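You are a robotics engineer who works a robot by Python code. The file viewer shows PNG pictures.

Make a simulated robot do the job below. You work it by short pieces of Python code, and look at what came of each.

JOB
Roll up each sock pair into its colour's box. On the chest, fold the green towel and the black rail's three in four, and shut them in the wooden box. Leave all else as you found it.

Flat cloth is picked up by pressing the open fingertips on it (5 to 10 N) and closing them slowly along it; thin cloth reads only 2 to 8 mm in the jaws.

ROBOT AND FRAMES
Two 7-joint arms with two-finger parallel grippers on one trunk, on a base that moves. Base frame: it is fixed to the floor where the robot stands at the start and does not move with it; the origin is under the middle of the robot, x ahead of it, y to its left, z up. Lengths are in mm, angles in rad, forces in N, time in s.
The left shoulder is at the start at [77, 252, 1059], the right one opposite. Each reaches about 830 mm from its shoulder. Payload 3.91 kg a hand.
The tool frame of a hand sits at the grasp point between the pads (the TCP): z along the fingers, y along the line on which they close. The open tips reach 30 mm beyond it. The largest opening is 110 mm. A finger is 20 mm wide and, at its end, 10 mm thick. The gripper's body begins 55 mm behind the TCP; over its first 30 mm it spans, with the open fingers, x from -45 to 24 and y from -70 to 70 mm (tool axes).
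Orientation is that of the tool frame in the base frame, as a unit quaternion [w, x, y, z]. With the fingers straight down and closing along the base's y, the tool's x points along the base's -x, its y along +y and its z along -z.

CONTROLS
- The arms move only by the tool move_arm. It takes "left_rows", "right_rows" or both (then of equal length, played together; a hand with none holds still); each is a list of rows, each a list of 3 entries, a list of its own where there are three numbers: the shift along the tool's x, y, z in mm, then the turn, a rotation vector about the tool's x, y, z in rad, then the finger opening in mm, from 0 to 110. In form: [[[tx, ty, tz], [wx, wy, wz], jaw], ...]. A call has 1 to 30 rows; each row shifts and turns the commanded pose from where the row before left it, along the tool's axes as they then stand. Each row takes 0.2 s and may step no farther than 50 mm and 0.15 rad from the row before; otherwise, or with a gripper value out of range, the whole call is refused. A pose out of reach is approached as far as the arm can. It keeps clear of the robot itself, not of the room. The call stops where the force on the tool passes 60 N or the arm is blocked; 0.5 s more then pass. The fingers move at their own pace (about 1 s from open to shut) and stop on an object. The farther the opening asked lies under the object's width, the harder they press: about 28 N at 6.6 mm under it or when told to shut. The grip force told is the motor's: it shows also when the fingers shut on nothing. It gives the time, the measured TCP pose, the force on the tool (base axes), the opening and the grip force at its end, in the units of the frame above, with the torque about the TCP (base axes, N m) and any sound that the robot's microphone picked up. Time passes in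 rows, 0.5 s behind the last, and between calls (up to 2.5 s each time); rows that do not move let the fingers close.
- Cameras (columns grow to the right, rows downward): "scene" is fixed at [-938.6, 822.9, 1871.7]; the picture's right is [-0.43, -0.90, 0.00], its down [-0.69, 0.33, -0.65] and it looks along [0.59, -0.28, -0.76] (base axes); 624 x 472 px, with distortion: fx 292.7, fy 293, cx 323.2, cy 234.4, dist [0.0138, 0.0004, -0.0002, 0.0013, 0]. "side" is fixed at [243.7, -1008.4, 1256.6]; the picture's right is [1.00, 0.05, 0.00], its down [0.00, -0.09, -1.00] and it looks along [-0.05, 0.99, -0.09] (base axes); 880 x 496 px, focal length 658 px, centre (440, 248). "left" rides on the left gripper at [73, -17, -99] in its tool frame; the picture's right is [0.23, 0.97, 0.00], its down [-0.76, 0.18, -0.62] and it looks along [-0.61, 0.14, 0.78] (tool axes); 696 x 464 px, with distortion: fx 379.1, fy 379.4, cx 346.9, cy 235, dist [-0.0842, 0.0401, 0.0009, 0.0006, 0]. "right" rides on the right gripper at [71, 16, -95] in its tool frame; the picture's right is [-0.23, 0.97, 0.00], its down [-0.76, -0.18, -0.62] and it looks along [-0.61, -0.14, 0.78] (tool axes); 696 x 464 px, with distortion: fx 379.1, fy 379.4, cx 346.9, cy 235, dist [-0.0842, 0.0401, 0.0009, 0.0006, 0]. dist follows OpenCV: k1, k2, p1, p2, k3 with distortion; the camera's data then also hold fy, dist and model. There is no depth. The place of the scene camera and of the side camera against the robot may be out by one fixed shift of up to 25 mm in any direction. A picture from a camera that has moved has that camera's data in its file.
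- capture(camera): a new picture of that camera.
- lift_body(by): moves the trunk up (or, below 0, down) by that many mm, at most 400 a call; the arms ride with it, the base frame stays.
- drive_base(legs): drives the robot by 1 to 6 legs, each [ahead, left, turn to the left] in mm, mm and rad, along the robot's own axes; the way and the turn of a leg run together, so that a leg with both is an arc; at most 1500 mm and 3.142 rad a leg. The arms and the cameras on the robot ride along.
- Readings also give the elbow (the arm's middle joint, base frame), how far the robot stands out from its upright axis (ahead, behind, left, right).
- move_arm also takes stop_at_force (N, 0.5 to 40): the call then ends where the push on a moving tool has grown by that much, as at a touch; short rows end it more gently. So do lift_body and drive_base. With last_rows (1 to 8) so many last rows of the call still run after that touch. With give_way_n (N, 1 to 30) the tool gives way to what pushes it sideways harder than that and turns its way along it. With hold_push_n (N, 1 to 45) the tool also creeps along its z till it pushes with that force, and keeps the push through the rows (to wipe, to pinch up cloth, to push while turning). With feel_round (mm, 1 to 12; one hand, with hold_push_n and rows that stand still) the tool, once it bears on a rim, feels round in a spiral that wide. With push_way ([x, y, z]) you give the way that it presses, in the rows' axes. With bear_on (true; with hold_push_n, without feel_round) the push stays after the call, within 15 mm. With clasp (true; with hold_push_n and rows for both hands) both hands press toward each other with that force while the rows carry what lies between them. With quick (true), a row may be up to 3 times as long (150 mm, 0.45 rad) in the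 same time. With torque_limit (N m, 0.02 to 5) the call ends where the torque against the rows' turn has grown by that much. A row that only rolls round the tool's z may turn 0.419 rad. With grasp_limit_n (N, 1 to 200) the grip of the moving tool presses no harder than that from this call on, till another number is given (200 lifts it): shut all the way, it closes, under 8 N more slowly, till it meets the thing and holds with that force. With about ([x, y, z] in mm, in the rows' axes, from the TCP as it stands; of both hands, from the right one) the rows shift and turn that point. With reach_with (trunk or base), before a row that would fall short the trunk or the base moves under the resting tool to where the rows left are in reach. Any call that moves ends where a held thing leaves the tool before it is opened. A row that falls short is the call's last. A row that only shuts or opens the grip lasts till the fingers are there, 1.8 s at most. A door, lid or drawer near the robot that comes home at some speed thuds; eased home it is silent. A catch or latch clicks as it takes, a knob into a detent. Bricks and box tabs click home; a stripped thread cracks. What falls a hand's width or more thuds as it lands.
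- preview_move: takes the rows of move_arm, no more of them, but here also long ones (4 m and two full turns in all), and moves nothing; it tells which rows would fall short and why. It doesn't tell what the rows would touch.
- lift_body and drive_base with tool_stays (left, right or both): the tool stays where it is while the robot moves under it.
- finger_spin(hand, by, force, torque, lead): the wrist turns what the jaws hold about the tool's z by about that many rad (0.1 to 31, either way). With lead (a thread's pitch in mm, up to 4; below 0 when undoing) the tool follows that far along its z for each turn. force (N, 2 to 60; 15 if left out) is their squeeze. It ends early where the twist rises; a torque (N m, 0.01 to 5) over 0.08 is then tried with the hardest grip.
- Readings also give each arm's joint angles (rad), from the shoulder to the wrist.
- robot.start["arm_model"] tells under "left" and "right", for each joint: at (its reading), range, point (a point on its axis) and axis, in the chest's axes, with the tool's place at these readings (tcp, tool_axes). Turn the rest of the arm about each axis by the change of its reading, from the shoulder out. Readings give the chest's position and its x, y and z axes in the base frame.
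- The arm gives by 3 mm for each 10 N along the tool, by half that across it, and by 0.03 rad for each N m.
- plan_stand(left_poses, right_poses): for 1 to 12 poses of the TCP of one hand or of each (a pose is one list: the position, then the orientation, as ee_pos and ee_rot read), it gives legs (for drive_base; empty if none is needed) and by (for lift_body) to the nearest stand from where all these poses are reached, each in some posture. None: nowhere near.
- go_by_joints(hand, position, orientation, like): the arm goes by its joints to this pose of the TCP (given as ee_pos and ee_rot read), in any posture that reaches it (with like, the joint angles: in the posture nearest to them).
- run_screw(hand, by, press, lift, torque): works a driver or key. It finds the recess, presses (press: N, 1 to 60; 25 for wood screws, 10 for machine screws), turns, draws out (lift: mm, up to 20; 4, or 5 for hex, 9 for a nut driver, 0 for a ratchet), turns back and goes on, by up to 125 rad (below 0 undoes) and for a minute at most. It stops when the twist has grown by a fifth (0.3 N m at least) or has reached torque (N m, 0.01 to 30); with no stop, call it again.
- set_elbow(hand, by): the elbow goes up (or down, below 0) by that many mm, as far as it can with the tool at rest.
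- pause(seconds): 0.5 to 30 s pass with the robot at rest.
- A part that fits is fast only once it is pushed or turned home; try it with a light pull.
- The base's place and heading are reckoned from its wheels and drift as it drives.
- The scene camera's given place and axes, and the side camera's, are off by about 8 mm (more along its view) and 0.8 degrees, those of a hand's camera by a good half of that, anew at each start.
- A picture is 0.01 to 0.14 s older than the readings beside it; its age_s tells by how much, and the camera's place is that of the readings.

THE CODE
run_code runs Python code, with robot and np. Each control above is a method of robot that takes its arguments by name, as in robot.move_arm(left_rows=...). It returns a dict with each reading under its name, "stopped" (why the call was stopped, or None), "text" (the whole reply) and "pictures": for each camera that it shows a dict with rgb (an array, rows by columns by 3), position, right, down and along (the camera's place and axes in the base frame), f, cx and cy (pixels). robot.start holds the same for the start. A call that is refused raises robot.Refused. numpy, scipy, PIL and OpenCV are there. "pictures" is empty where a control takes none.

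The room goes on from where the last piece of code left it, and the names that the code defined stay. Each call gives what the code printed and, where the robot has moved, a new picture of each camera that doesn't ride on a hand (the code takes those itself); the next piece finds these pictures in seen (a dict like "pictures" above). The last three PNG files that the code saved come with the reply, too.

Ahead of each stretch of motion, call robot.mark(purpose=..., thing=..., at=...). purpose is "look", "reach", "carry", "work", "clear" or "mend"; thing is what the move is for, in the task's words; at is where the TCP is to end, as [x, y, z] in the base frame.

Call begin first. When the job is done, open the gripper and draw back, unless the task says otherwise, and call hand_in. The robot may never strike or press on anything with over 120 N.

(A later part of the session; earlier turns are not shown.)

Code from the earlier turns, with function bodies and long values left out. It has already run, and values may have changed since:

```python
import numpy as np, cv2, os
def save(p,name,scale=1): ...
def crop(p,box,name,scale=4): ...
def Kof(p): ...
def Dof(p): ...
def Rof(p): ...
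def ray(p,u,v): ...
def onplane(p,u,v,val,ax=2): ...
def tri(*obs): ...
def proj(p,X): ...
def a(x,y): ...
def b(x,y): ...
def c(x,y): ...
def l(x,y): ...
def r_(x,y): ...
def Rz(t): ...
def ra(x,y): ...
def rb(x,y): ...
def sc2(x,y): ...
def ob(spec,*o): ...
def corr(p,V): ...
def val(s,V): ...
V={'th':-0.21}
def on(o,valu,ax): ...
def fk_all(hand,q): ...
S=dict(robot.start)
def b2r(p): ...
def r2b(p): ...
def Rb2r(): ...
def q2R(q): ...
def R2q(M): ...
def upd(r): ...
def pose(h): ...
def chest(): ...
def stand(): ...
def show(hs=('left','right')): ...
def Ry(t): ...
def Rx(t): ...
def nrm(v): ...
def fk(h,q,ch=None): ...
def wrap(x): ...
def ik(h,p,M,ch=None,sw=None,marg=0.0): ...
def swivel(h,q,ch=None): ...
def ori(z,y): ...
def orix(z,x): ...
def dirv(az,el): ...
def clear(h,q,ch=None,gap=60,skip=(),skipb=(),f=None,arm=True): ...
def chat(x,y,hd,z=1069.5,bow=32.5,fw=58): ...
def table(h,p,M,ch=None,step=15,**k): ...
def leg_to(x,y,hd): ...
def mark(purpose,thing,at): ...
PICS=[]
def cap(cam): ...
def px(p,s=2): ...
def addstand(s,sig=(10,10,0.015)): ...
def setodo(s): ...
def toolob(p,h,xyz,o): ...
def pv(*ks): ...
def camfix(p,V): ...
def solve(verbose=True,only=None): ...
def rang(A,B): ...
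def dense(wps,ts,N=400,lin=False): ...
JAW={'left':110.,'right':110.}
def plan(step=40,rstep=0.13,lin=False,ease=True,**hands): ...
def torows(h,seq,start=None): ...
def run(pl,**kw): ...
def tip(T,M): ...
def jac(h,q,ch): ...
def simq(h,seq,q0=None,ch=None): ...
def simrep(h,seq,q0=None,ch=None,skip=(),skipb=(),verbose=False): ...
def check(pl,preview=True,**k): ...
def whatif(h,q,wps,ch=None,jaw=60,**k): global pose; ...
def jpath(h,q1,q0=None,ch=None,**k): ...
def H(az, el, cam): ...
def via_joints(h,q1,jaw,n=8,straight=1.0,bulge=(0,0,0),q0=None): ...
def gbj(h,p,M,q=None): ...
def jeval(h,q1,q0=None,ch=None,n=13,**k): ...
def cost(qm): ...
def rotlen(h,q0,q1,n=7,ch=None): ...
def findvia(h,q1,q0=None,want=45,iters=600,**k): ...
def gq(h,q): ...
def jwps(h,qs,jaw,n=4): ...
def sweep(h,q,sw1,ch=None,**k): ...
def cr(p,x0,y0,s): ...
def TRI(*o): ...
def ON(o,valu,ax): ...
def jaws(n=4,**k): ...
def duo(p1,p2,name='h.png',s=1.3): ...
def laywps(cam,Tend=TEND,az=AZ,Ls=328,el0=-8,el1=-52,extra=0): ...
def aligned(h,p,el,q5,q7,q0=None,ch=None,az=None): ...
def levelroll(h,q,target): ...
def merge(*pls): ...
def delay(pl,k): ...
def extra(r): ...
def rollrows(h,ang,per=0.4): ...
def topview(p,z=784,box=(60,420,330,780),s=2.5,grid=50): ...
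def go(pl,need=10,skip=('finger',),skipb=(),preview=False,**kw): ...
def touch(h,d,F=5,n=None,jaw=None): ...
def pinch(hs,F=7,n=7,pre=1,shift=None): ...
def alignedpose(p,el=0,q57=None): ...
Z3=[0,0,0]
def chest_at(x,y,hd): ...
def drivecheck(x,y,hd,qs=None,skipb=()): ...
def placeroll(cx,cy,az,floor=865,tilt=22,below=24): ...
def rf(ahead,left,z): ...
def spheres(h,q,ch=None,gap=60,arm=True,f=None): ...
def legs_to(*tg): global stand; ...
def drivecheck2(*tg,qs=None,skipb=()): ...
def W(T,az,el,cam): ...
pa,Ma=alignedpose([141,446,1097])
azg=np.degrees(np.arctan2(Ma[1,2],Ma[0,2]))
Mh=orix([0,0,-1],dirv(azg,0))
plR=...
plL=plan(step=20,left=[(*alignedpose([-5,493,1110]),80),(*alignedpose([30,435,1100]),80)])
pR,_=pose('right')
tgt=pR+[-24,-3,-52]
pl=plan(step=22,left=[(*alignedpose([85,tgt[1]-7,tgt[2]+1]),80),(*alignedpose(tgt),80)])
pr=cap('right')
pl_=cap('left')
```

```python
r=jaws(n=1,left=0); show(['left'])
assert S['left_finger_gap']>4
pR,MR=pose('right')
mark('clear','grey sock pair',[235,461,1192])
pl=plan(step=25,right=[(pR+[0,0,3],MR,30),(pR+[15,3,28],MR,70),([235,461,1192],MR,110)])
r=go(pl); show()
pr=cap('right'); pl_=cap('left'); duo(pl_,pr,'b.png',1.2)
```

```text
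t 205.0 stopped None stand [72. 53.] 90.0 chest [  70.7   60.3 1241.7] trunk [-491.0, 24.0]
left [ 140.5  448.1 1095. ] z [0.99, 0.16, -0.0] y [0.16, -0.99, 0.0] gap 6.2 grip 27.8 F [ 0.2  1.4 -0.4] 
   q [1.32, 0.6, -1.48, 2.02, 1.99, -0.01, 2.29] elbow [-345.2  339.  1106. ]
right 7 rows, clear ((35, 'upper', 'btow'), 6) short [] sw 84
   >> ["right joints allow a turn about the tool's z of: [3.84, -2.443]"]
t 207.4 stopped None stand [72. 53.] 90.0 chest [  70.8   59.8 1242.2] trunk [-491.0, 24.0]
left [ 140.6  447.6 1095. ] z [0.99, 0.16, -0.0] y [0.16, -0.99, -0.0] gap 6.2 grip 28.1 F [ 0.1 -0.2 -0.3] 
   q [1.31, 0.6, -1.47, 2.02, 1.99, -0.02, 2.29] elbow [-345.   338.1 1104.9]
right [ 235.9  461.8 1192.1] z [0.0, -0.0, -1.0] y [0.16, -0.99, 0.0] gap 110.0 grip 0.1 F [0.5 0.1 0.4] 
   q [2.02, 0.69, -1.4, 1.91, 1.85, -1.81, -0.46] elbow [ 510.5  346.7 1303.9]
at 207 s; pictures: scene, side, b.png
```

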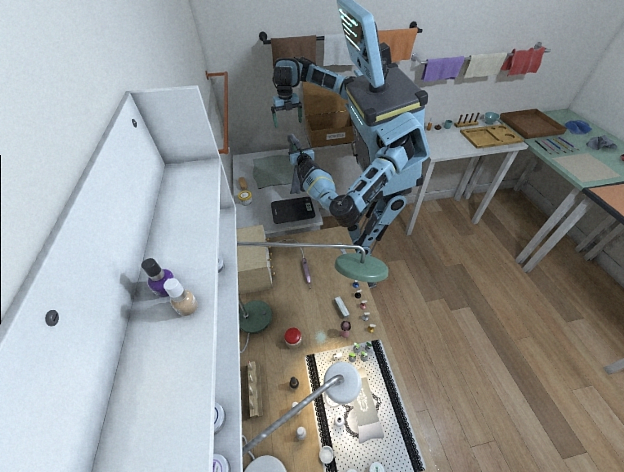

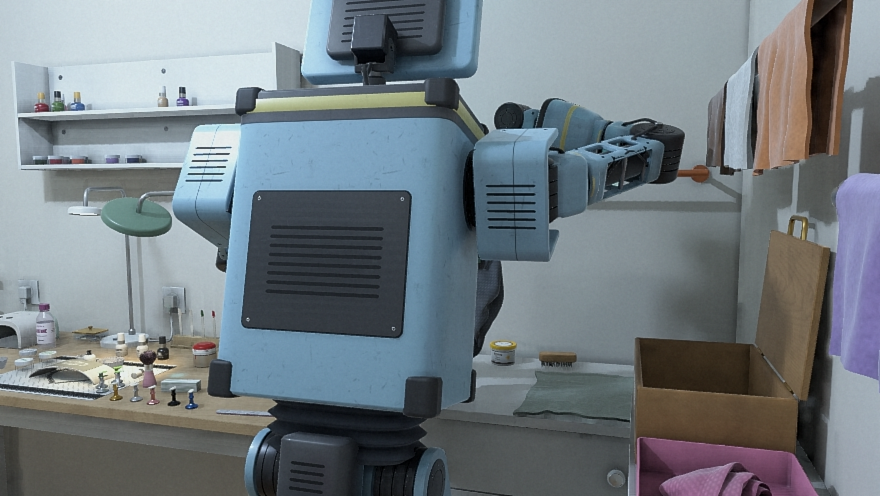

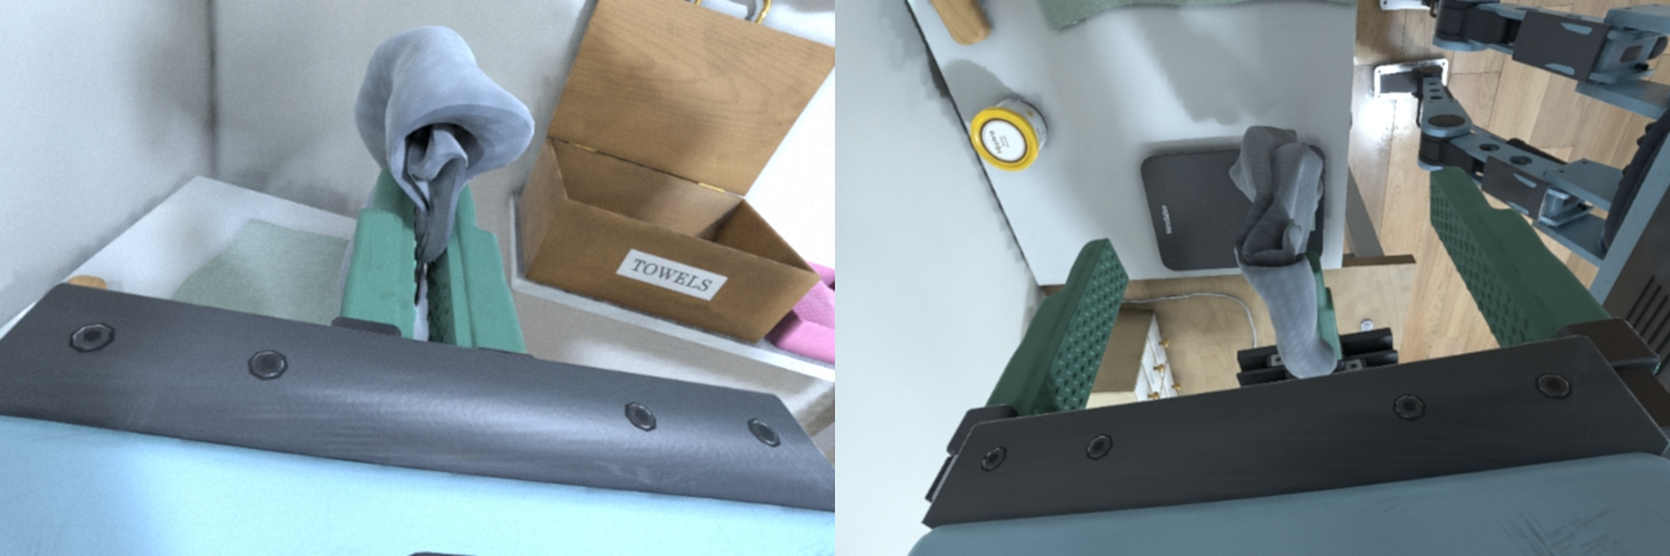

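```python
mark('work','grey sock pair',pose('left')[0])
r=extra(upd(robot.move_arm(left_rows=rollrows('left',5.4,0.3)))); show(['left'])
pr=cap('right'); pl_=cap('left'); duo(pl_,pr,'b.png',1.2)
```

```text
>> ["left joints allow a turn about the tool's z of: [4.712, -6.283]"]
t 211.6 stopped None stand [72. 53.] 90.0 chest [  70.5   59.8 1242.5] trunk [-491.0, 24.0]
left [ 140.6  447.2 1094.7] z [0.99, 0.16, -0.0] y [0.1, -0.63, 0.77] gap 6.2 grip 27.9 F [ 0.1 -0.3 -0.6] 
   q [1.16, 0.58, -1.31, 2.03, 1.54, -0.14, -2.74] elbow [-339.3  320.8 1071.1]
at 212 s; pictures: scene, side, b.png
```

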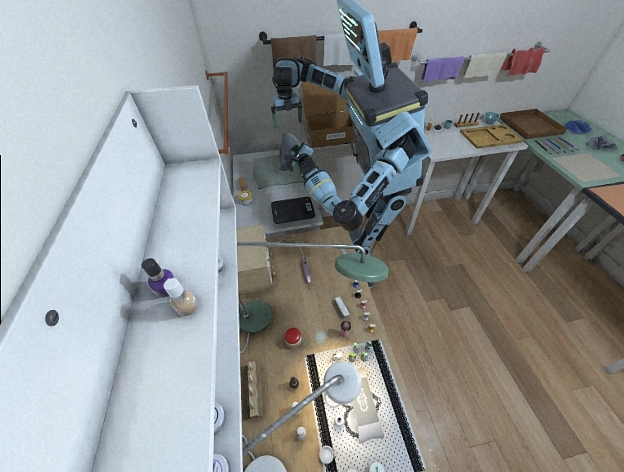

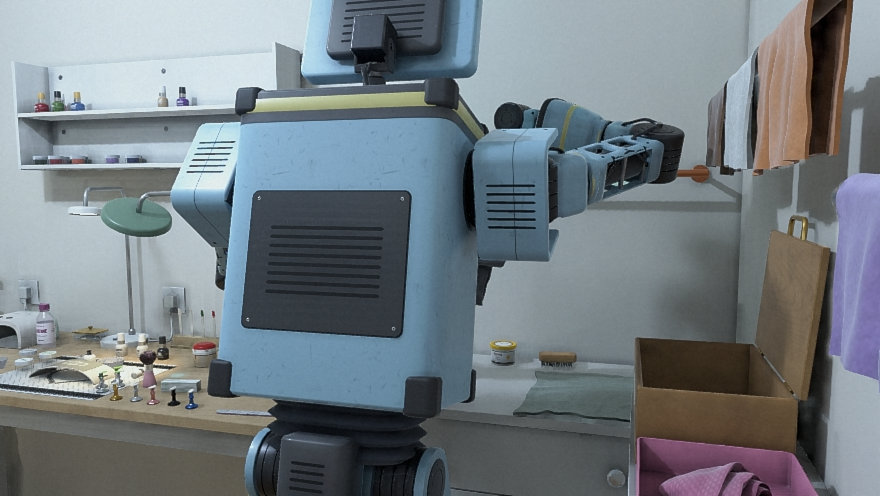

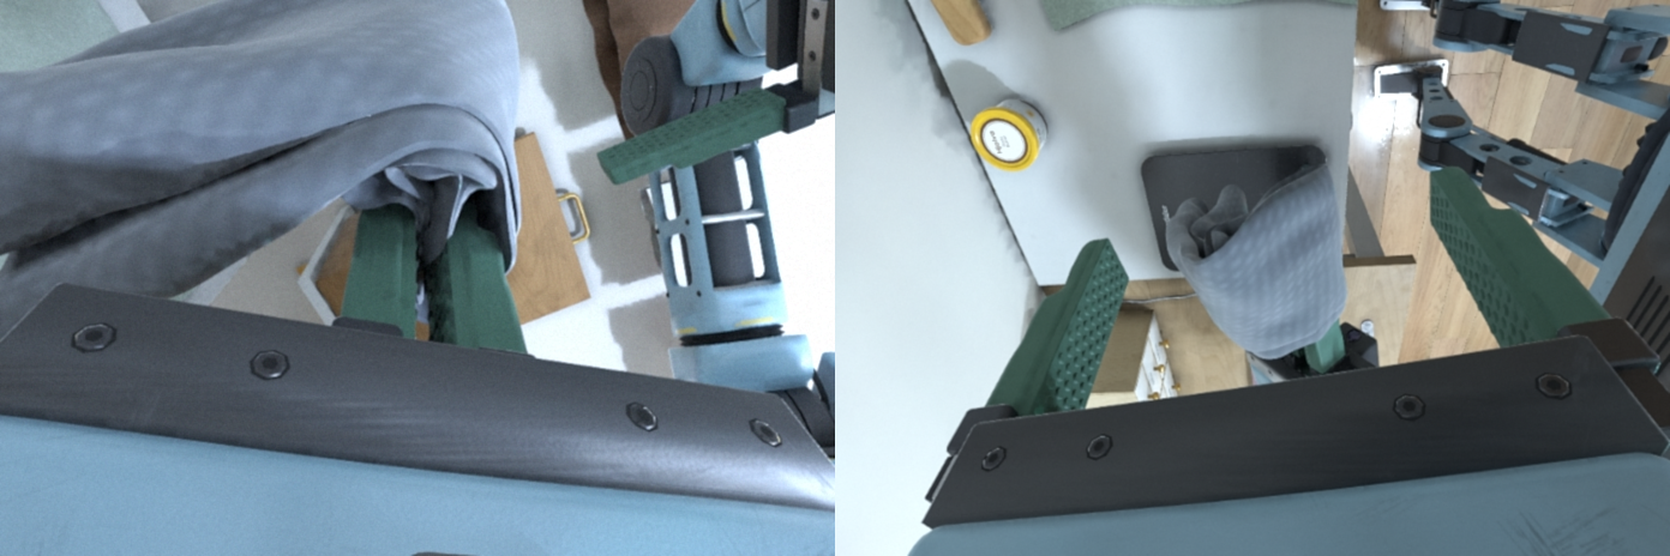

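```python
for p in PICS[-60:]:
    print(p['id'],p['cam'],round(p['S']['time'],1),p['stand'],np.round(p['S']['left_joint angles'],2)[4:],p['S']['left_finger_gap'],p['S']['right_finger_gap'])
```

```text
37 side 82.0 1 [2.1 0.  2.3] 58.9 7.4
38 left 85.2 1 [2.  0.  2.2] 78.8 7.4
39 right 85.2 1 [2.  0.  2.2] 78.8 7.4
40 scene 85.2 1 [2.  0.  2.2] 78.8 7.4
41 side 85.2 1 [2.  0.  2.2] 78.8 7.4
42 left 89.1 1 [2.  0.  2.2] 68.6 7.4
43 right 89.1 1 [2.  0.  2.2] 68.6 7.4
44 left 91.8 1 [ 2.  -0.   2.2] 6.2 110.0
45 right 91.8 1 [ 2.  -0.   2.2] 6.2 110.0
46 left 96.5 1 [-0.5  0.  -0.2] 6.2 110.0
47 right 96.5 1 [-0.5  0.  -0.2] 6.2 110.0
48 scene 96.5 1 [-0.5  0.  -0.2] 6.2 110.0
49 left 103.1 1 [-1.6  0.2 -1.8] 6.2 110.0
50 right 103.1 1 [-1.6  0.2 -1.8] 6.2 110.0
51 scene 103.1 1 [-1.6  0.2 -1.8] 6.2 110.0
52 left 108.5 1 [-1.6  0.1 -2.8] 6.2 110.0
53 right 108.5 1 [-1.6  0.1 -2.8] 6.2 110.0
54 side 108.5 1 [-1.6  0.1 -2.8] 6.2 110.0
55 left 114.0 1 [-1.6  0.1 -2.8] 6.2 28.9
56 right 114.0 1 [-1.6  0.1 -2.8] 6.2 28.9
57 left 115.7 1 [-1.6  0.1 -2.8] 12.1 26.5
58 right 115.7 1 [-1.6  0.1 -2.8] 12.1 26.5
59 left 119.6 1 [-1.4  0.2 -3. ] 11.3 17.9
60 right 119.6 1 [-1.4  0.2 -3. ] 11.3 17.9
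61 right 123.2 1 [-1.7  0.6 -2. ] 50.3 17.9
62 left 123.2 1 [-1.7  0.6 -2. ] 50.3 17.9
63 right 135.1 2 [-1.7  0.6 -2. ] 50.3 17.9
64 side 135.1 2 [-1.7  0.6 -2. ] 50.3 17.9
65 side 137.8 2 [-1.7  0.6 -2. ] 50.3 17.9
66 right 139.9 2 [-1.7  0.6 -2. ] 50.3 99.8
67 side 139.9 2 [-1.7  0.6 -2. ] 50.3 99.8
68 right 142.1 2 [-1.7  0.6 -2. ] 50.3 107.6
69 side 142.1 2 [-1.7  0.6 -2. ] 50.3 107.6
70 left 151.1 3 [-1.8  0.9  1.7] 59.7 62.8
71 right 151.1 3 [-1.8  0.9  1.7] 59.7 62.8
72 left 156.9 3 [-1.4 -1.5  0.8] 62.4 62.8
73 right 156.9 3 [-1.4 -1.5  0.8] 62.4 62.8
74 left 158.7 3 [-1.3 -1.3  1. ] 62.4 62.8
75 right 158.7 3 [-1.3 -1.3  1. ] 62.4 62.8
76 left 163.7 3 [-1.3 -1.3  1. ] 3.1 3.1
77 right 163.7 3 [-1.3 -1.3  1. ] 3.1 3.1
78 scene 167.1 3 [ 0.3 -1.4 -0.2] 3.1 3.1
79 left 167.1 3 [ 0.3 -1.4 -0.2] 3.1 3.1
80 right 167.1 3 [ 0.3 -1.4 -0.2] 3.1 3.1
81 left 177.5 3 [ 0.2 -1.4  0. ] 3.1 3.1
82 scene 177.5 3 [ 0.2 -1.4  0. ] 3.1 3.1
83 scene 181.4 3 [ 0.3 -0.   0.6] 60.1 3.1
84 right 189.3 3 [ 2.  -0.   2.3] 60.1 2.7
85 right 189.3 3 [ 2.  -0.   2.3] 60.1 2.7
86 left 189.3 3 [ 2.  -0.   2.3] 60.1 2.7
87 right 191.9 3 [ 2.  -0.   2.3] 60.1 78.8
88 right 198.0 3 [ 2.  -0.   2.3] 60.1 7.0
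89 right 201.1 3 [2.  0.  2.3] 80.0 7.0
90 left 201.1 3 [2.  0.  2.3] 80.0 7.0
91 right 203.6 3 [2.  0.  2.3] 80.0 7.0
92 left 203.6 3 [2.  0.  2.3] 80.0 7.0
93 right 207.4 3 [ 2.  -0.   2.3] 6.2 110.0
94 left 207.4 3 [ 2.  -0.   2.3] 6.2 110.0
95 right 211.6 3 [ 1.5 -0.1 -2.7] 6.2 110.0
96 left 211.6 3 [ 1.5 -0.1 -2.7] 6.2 110.0
at 212 s; pictures: none, as the robot has not moved
```

```python
im=np.vstack([np.hstack([PICS[i]['rgb'],PICS[i+1]['rgb']]) for i in (46,49,52,55)])
save(im,'a.png',1.0)
im=np.vstack([np.hstack([PICS[i]['rgb'],PICS[j]['rgb']]) for i,j in ((59,60),(62,61),(66,68))])
save(im,'b.png',1.0)
```

```text
at 212 s; pictures: a.png, b.png
```

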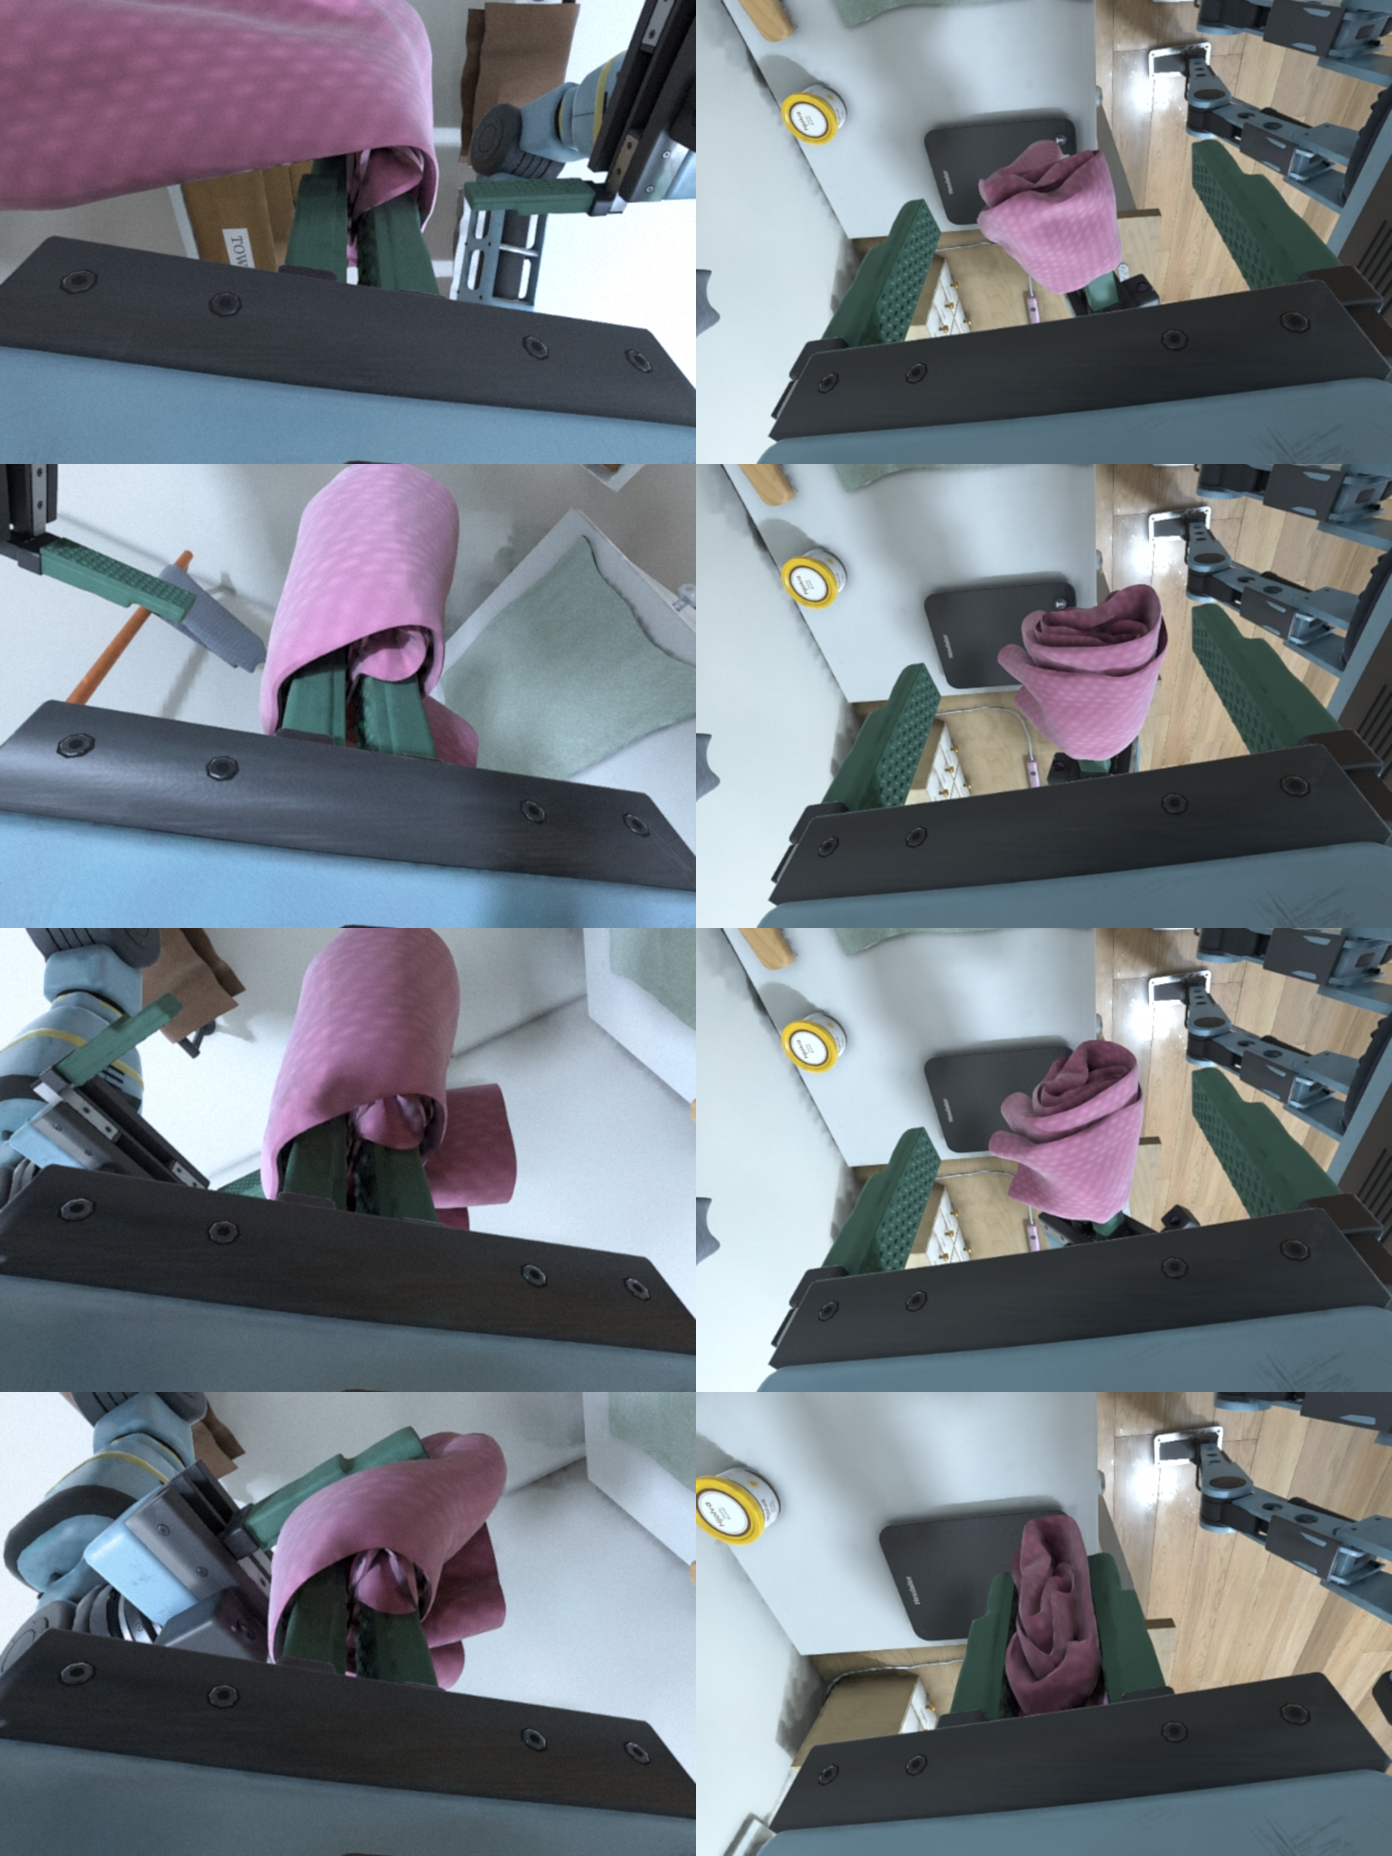

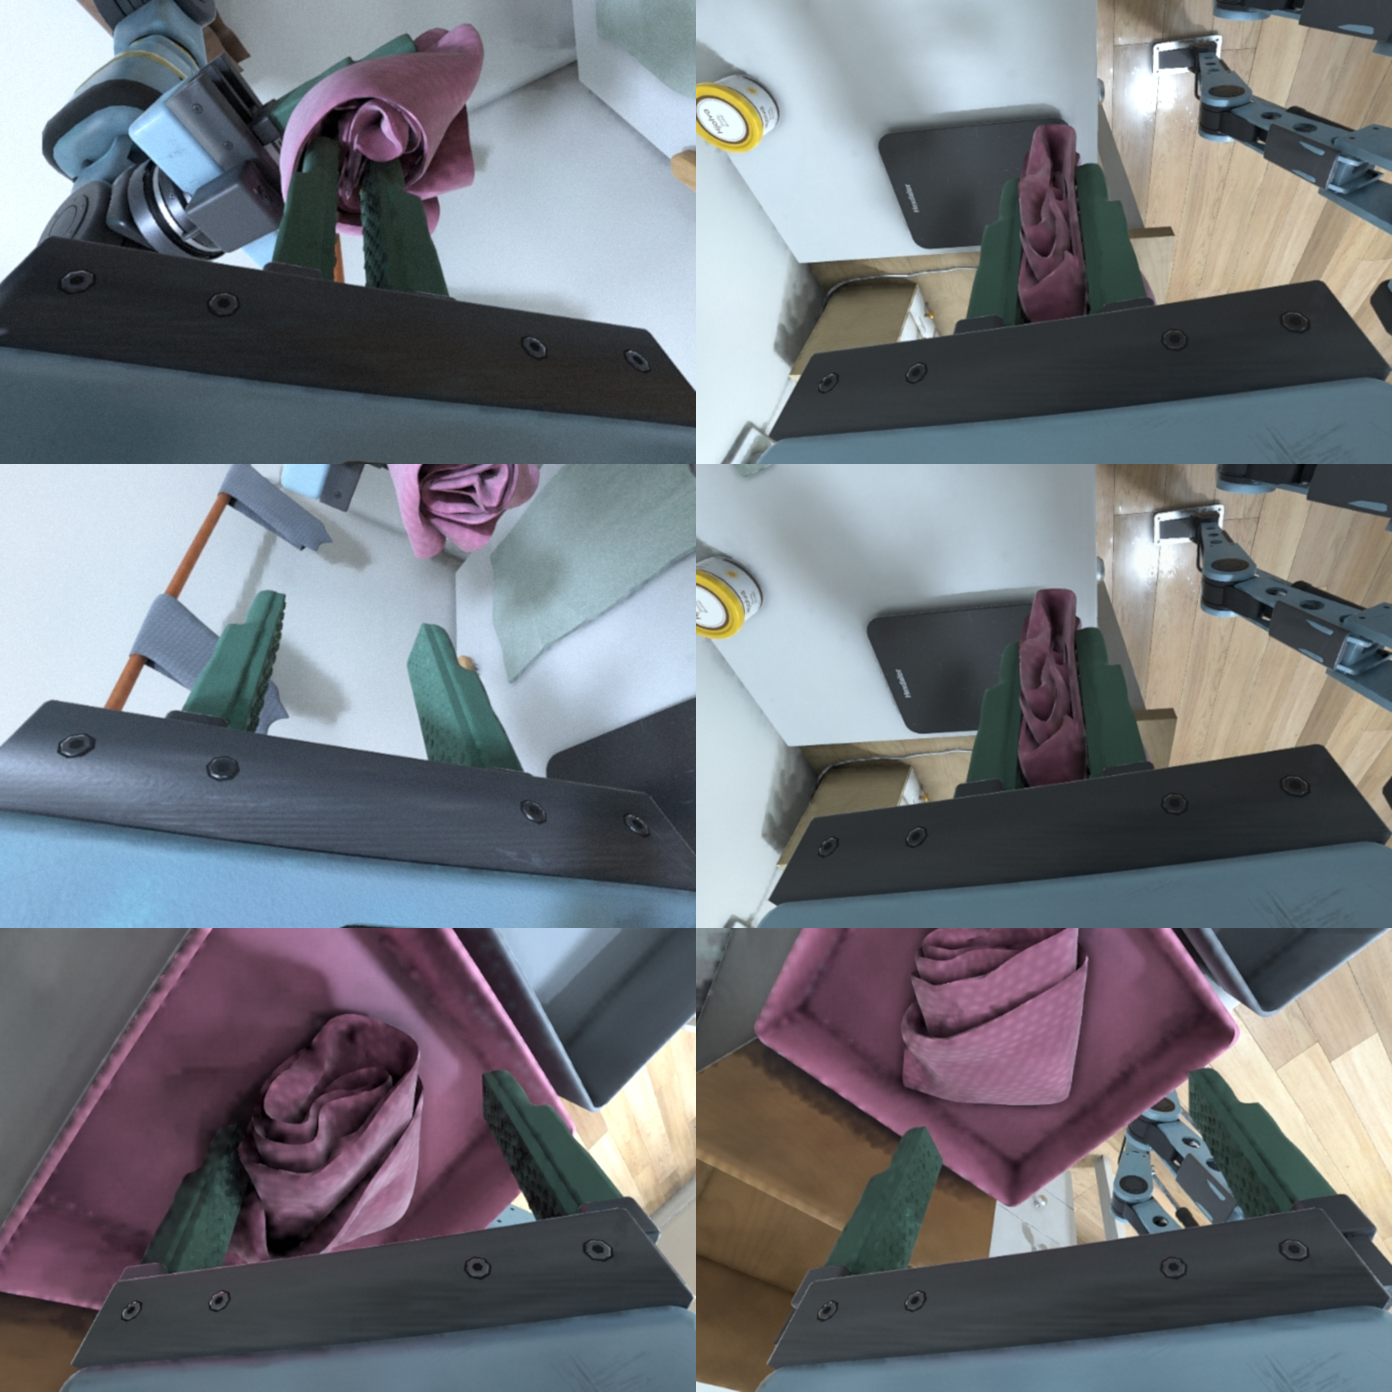

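```python
r=extra(upd(robot.move_arm(left_rows=rollrows('left',2.7,0.3)))); show(['left'])
pr=cap('right'); pl_=cap('left'); duo(pl_,pr,'b.png',1.2)
```

```text
>> ["left joints allow a turn about the tool's z of: [1.92, -6.283]"]
t 217.9 stopped None stand [72. 53.] 90.0 chest [  70.4   59.5 1243. ] trunk [-491.0, 24.0]
left [ 140.1  447.4 1095.7] z [0.99, 0.16, -0.0] y [-0.04, 0.24, -0.97] gap 6.2 grip 27.9 F [ 0.2 -0.2 -0.5] 
   q [1.32, 0.6, -1.49, 2.02, -0.78, 0.01, -3.03] elbow [-345.3  338.9 1109.1]
at 219 s; pictures: scene, side, b.png
```

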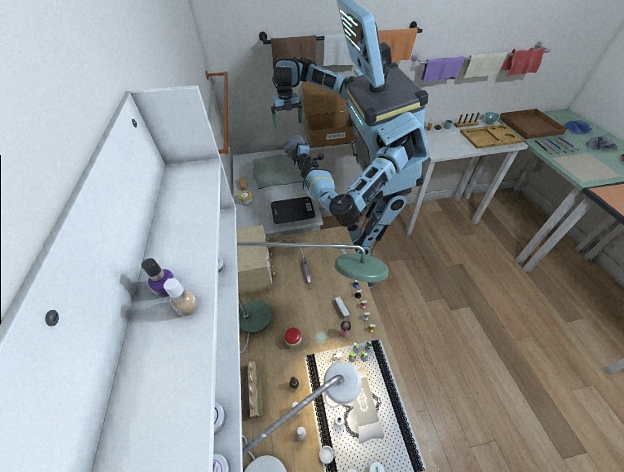

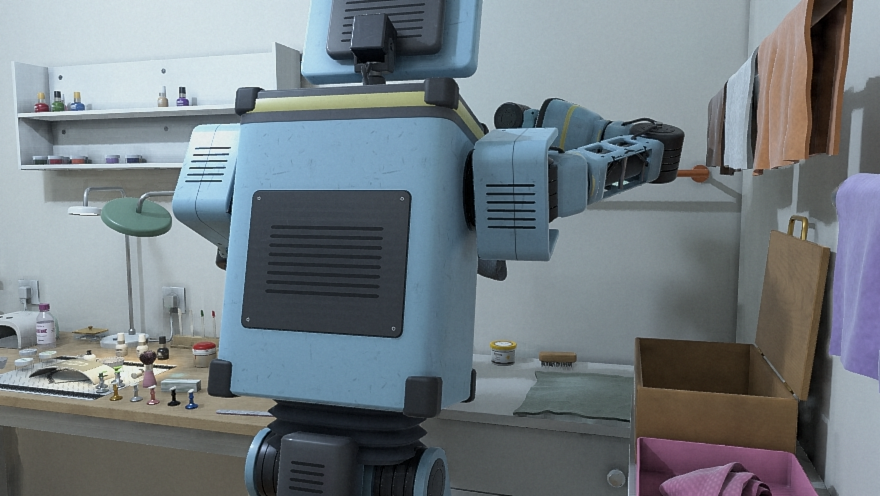

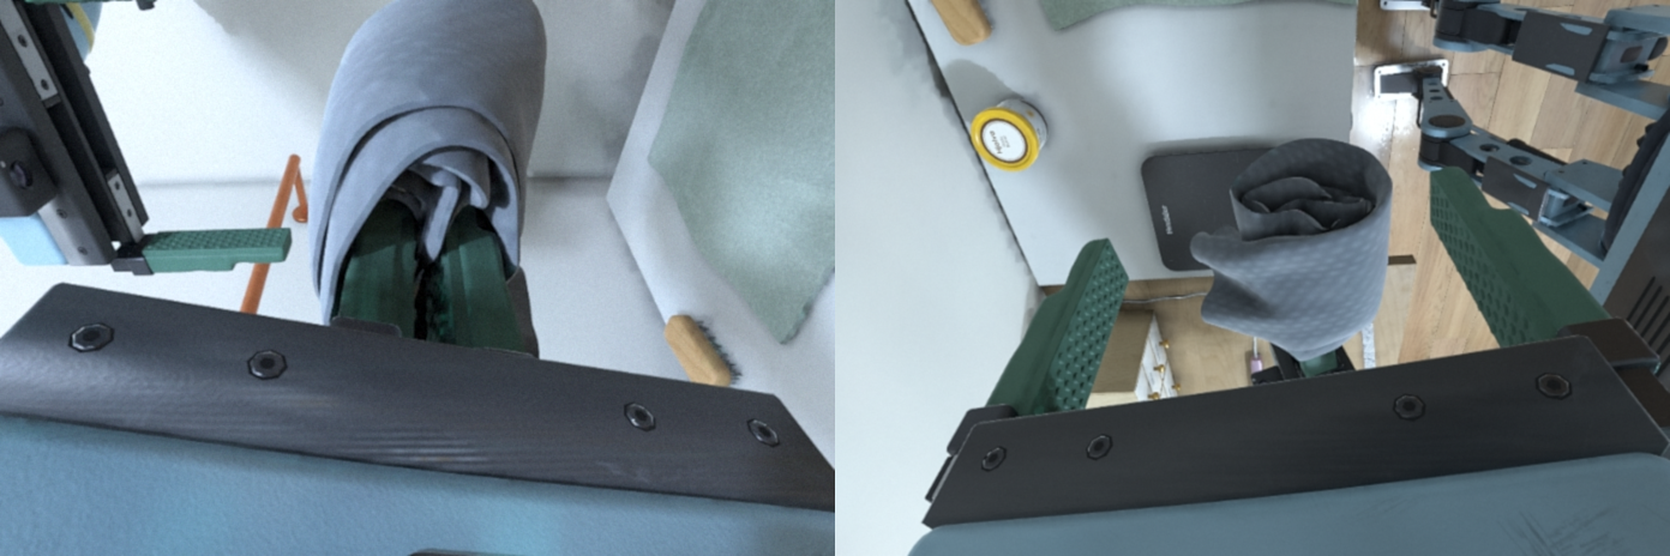

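```python
ps=cap('side'); pc=cap('scene')
crop(ps,(440,220,560,320),'a.png',7); crop(pc,(260,110,340,190),'b.png',10); save(pr,'c.png',2)
pL,ML=pose('left')
print(proj(corr(ps,V),[pL,pL+30*ML[:,2],pL+70*ML[:,2],pL+70*ML[:,2]-[0,0,50]]),proj(corr(pr,V),[pL,pL+30*ML[:,2],pL+50*ML[:,2],pL+70*ML[:,2],pL+90*ML[:,2]])*2)
```

```text
[[468.1 255.6]
 [482.1 255.7]
 [500.8 256. ]
 [500.7 279.2]] [[773.1 511.2]
 [757.8 444.6]
 [746.2 394.5]
 [733.4 339.2]
 [719.1 278.1]]
at 220 s; pictures: a.png, b.png, c.png
```

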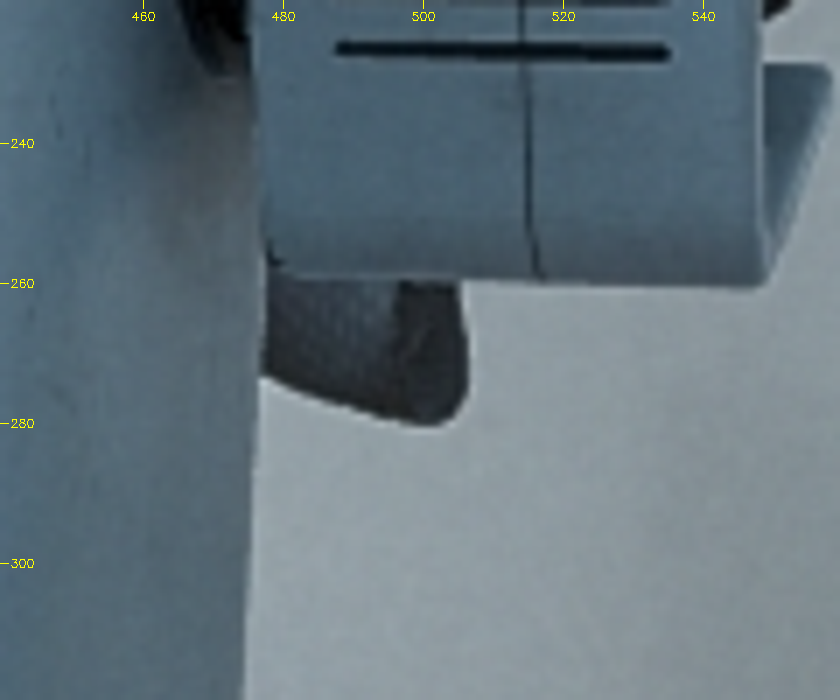

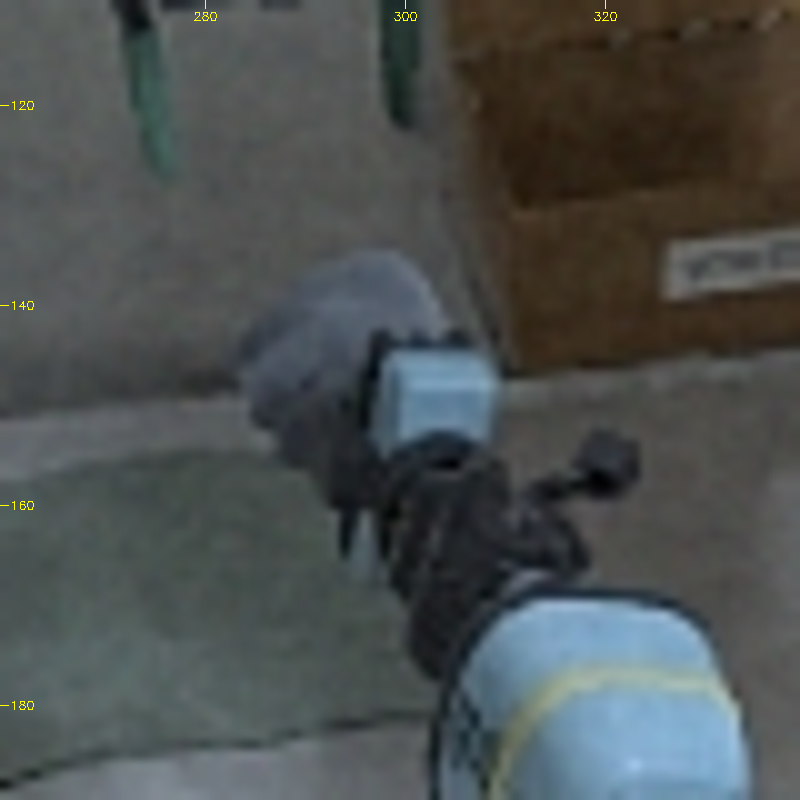

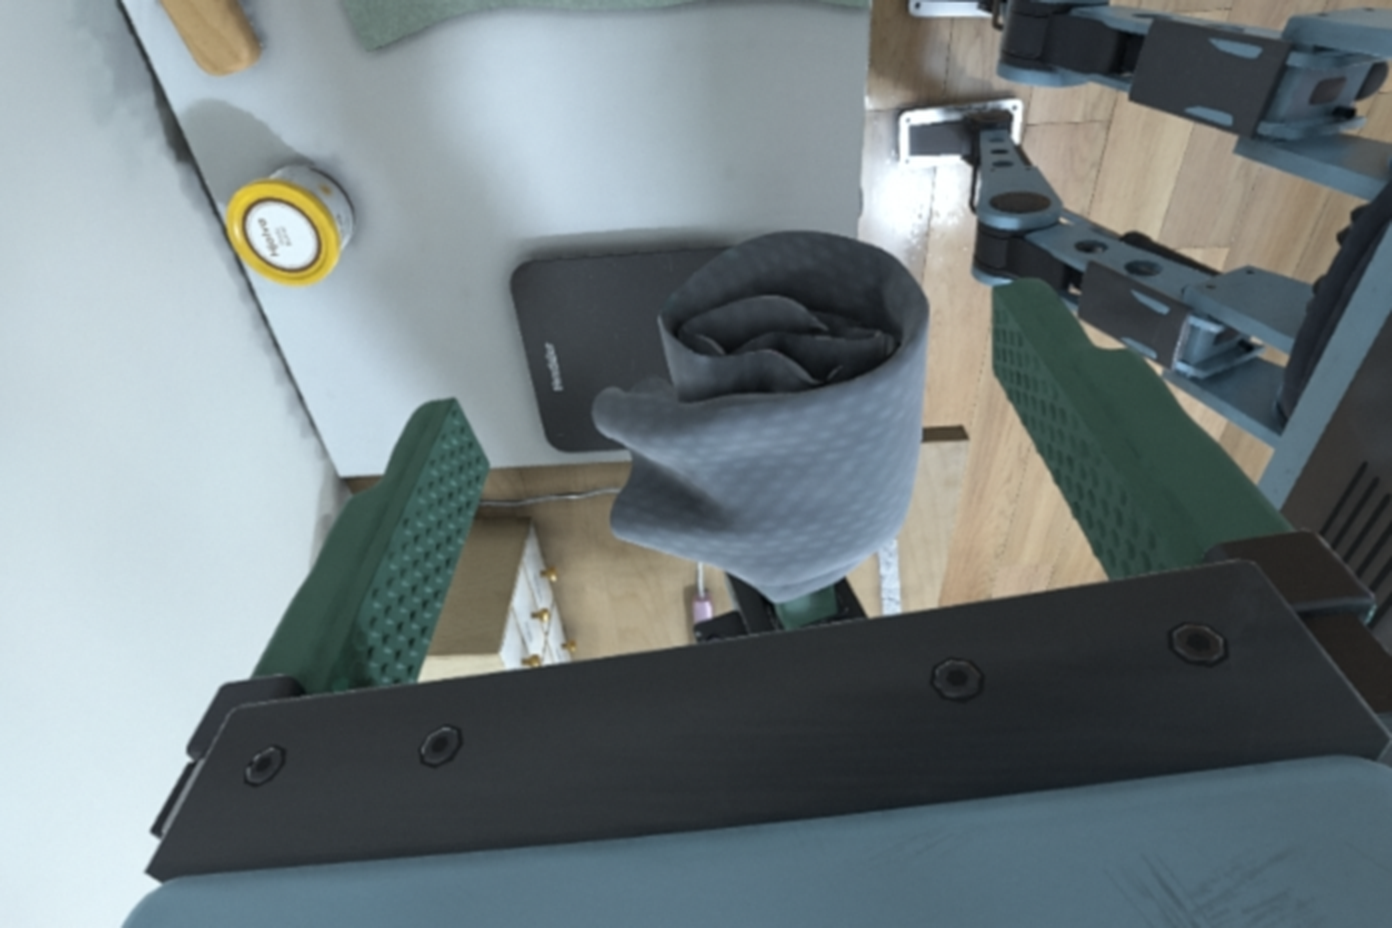

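```python
crop(pl_,(330,130,530,330),'a.png',4)
c_=corr(pl_,V)
for dy in (30,45,60):
    P=ON((pl_,446,285),pL[1]+dy,1); print(dy,P-pL)
    P=ON((pl_,432,232),pL[1]+dy,1); print(dy,P-pL)
for dz in (10,-10,-30):
    print(dz,[np.round(ON(px(pr)(u,v),pL[2]+dz,2)-pL) for u,v in ((597,410),(612,520),(650,382),(928,310),(660,315))])
# pink for comparison
pk=PICS[52]; pLk=b2r(pk['S']['left_ee_pos'])
print('pink',[np.round(ON((pk,u,v),403+45,1)-[141,403,1097]) for u,v in ((515,200),(505,157),(512,270))])
```

```text
30 [ -7.2  30.  -34.3]
30 [ 19.3  30.  -33.5]
45 [  3.3  45.  -39. ]
45 [ 33.2  45.  -38.1]
60 [ 13.7  60.  -43.7]
60 [ 47.1  60.  -42.8]
10 [array([54., 53., 10.]), array([ 9., 55., 10.]), array([62., 36., 10.]), array([ 81., -43.,  10.]), array([84., 31., 10.])]
-10 [array([ 40.,  58., -10.]), array([ -9.,  60., -10.]), array([ 50.,  39., -10.]), array([ 70., -48., -10.]), array([ 74.,  33., -10.])]
-30 [array([ 27.,  62., -30.]), array([-27.,  64., -30.]), array([ 38.,  41., -30.]), array([ 60., -54., -30.]), array([ 64.,  35., -30.])]
pink [array([ 17.,  45., -51.]), array([ 42.,  45., -57.]), array([-13.,  45., -38.])]
at 220 s; pictures: a.png
```

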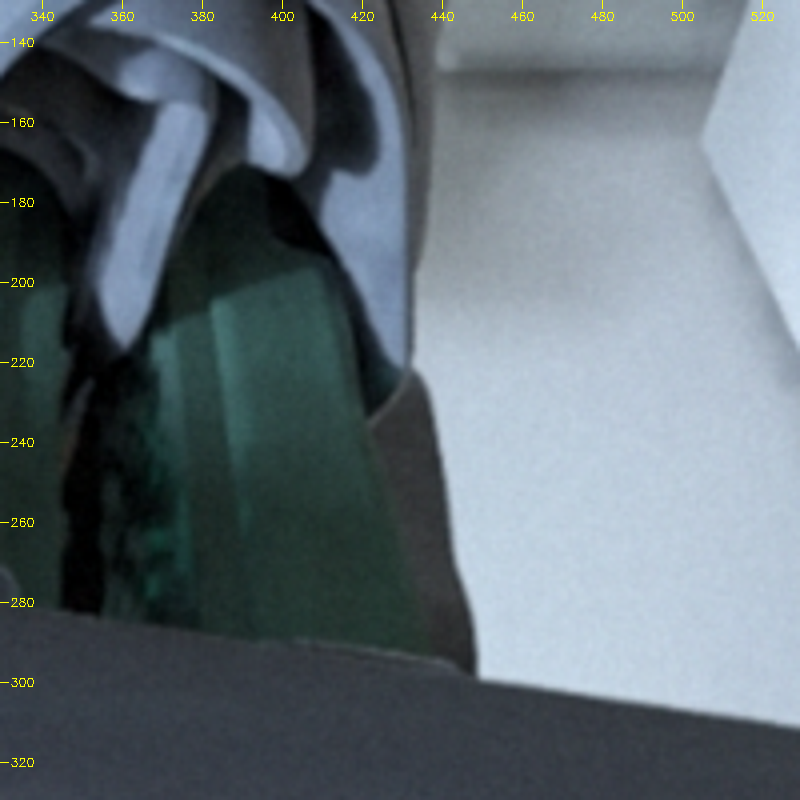

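```python
pL,ML=pose('left'); pR,MR=pose('right')
tg=pL+46*ML[:,2]+[0,0,-16]
mark('reach','grey sock roll',tg)
pl=plan(step=22,right=[(tg+[9,2,78],Mh,110),(tg,Mh,110)])
r=go(pl)
pr=cap('right'); pl_=cap('left'); duo(pl_,pr,'a.png',1.2)
r=extra(upd(robot.move_arm(right_rows=[[Z3,Z3,0]],grasp_limit_n=10))); JAW['right']=0.
show()
pr=cap('right'); pl_=cap('left'); duo(pl_,pr,'b.png',1.2)
```

```text
right 7 rows, clear ((41, 'upper', 'btow'), 0) short [] sw 90
   >> ["right joints allow a turn about the tool's z of: [3.316, -2.618]"]
   >> ["right joints allow a turn about the tool's z of: [3.316, -2.618]"]
t 227.9 stopped None stand [72. 53.] 90.0 chest [  70.4   59.1 1243.5] trunk [-491.0, 23.0]
left [ 138.9  449.2 1095.5] z [0.99, 0.17, -0.01] y [-0.05, 0.24, -0.97] gap 6.2 grip 27.9 F [-2.4  4.1 -0.3] 
   q [1.32, 0.61, -1.49, 2.02, -0.78, 0.01, -3.03] elbow [-346.2  338.8 1109. ]
right [ 185.7  453.9 1079.2] z [-0.0, 0.01, -1.0] y [0.16, -0.99, -0.01] gap 37.4 grip 3.8 F [ 3.1 -4.2  0.2] 
   q [1.83, 0.59, -1.52, 1.99, 1.62, -1.62, -0.33] elbow [ 482.6  371.5 1252. ]
at 228 s; pictures: scene, side, a.png, b.png
```

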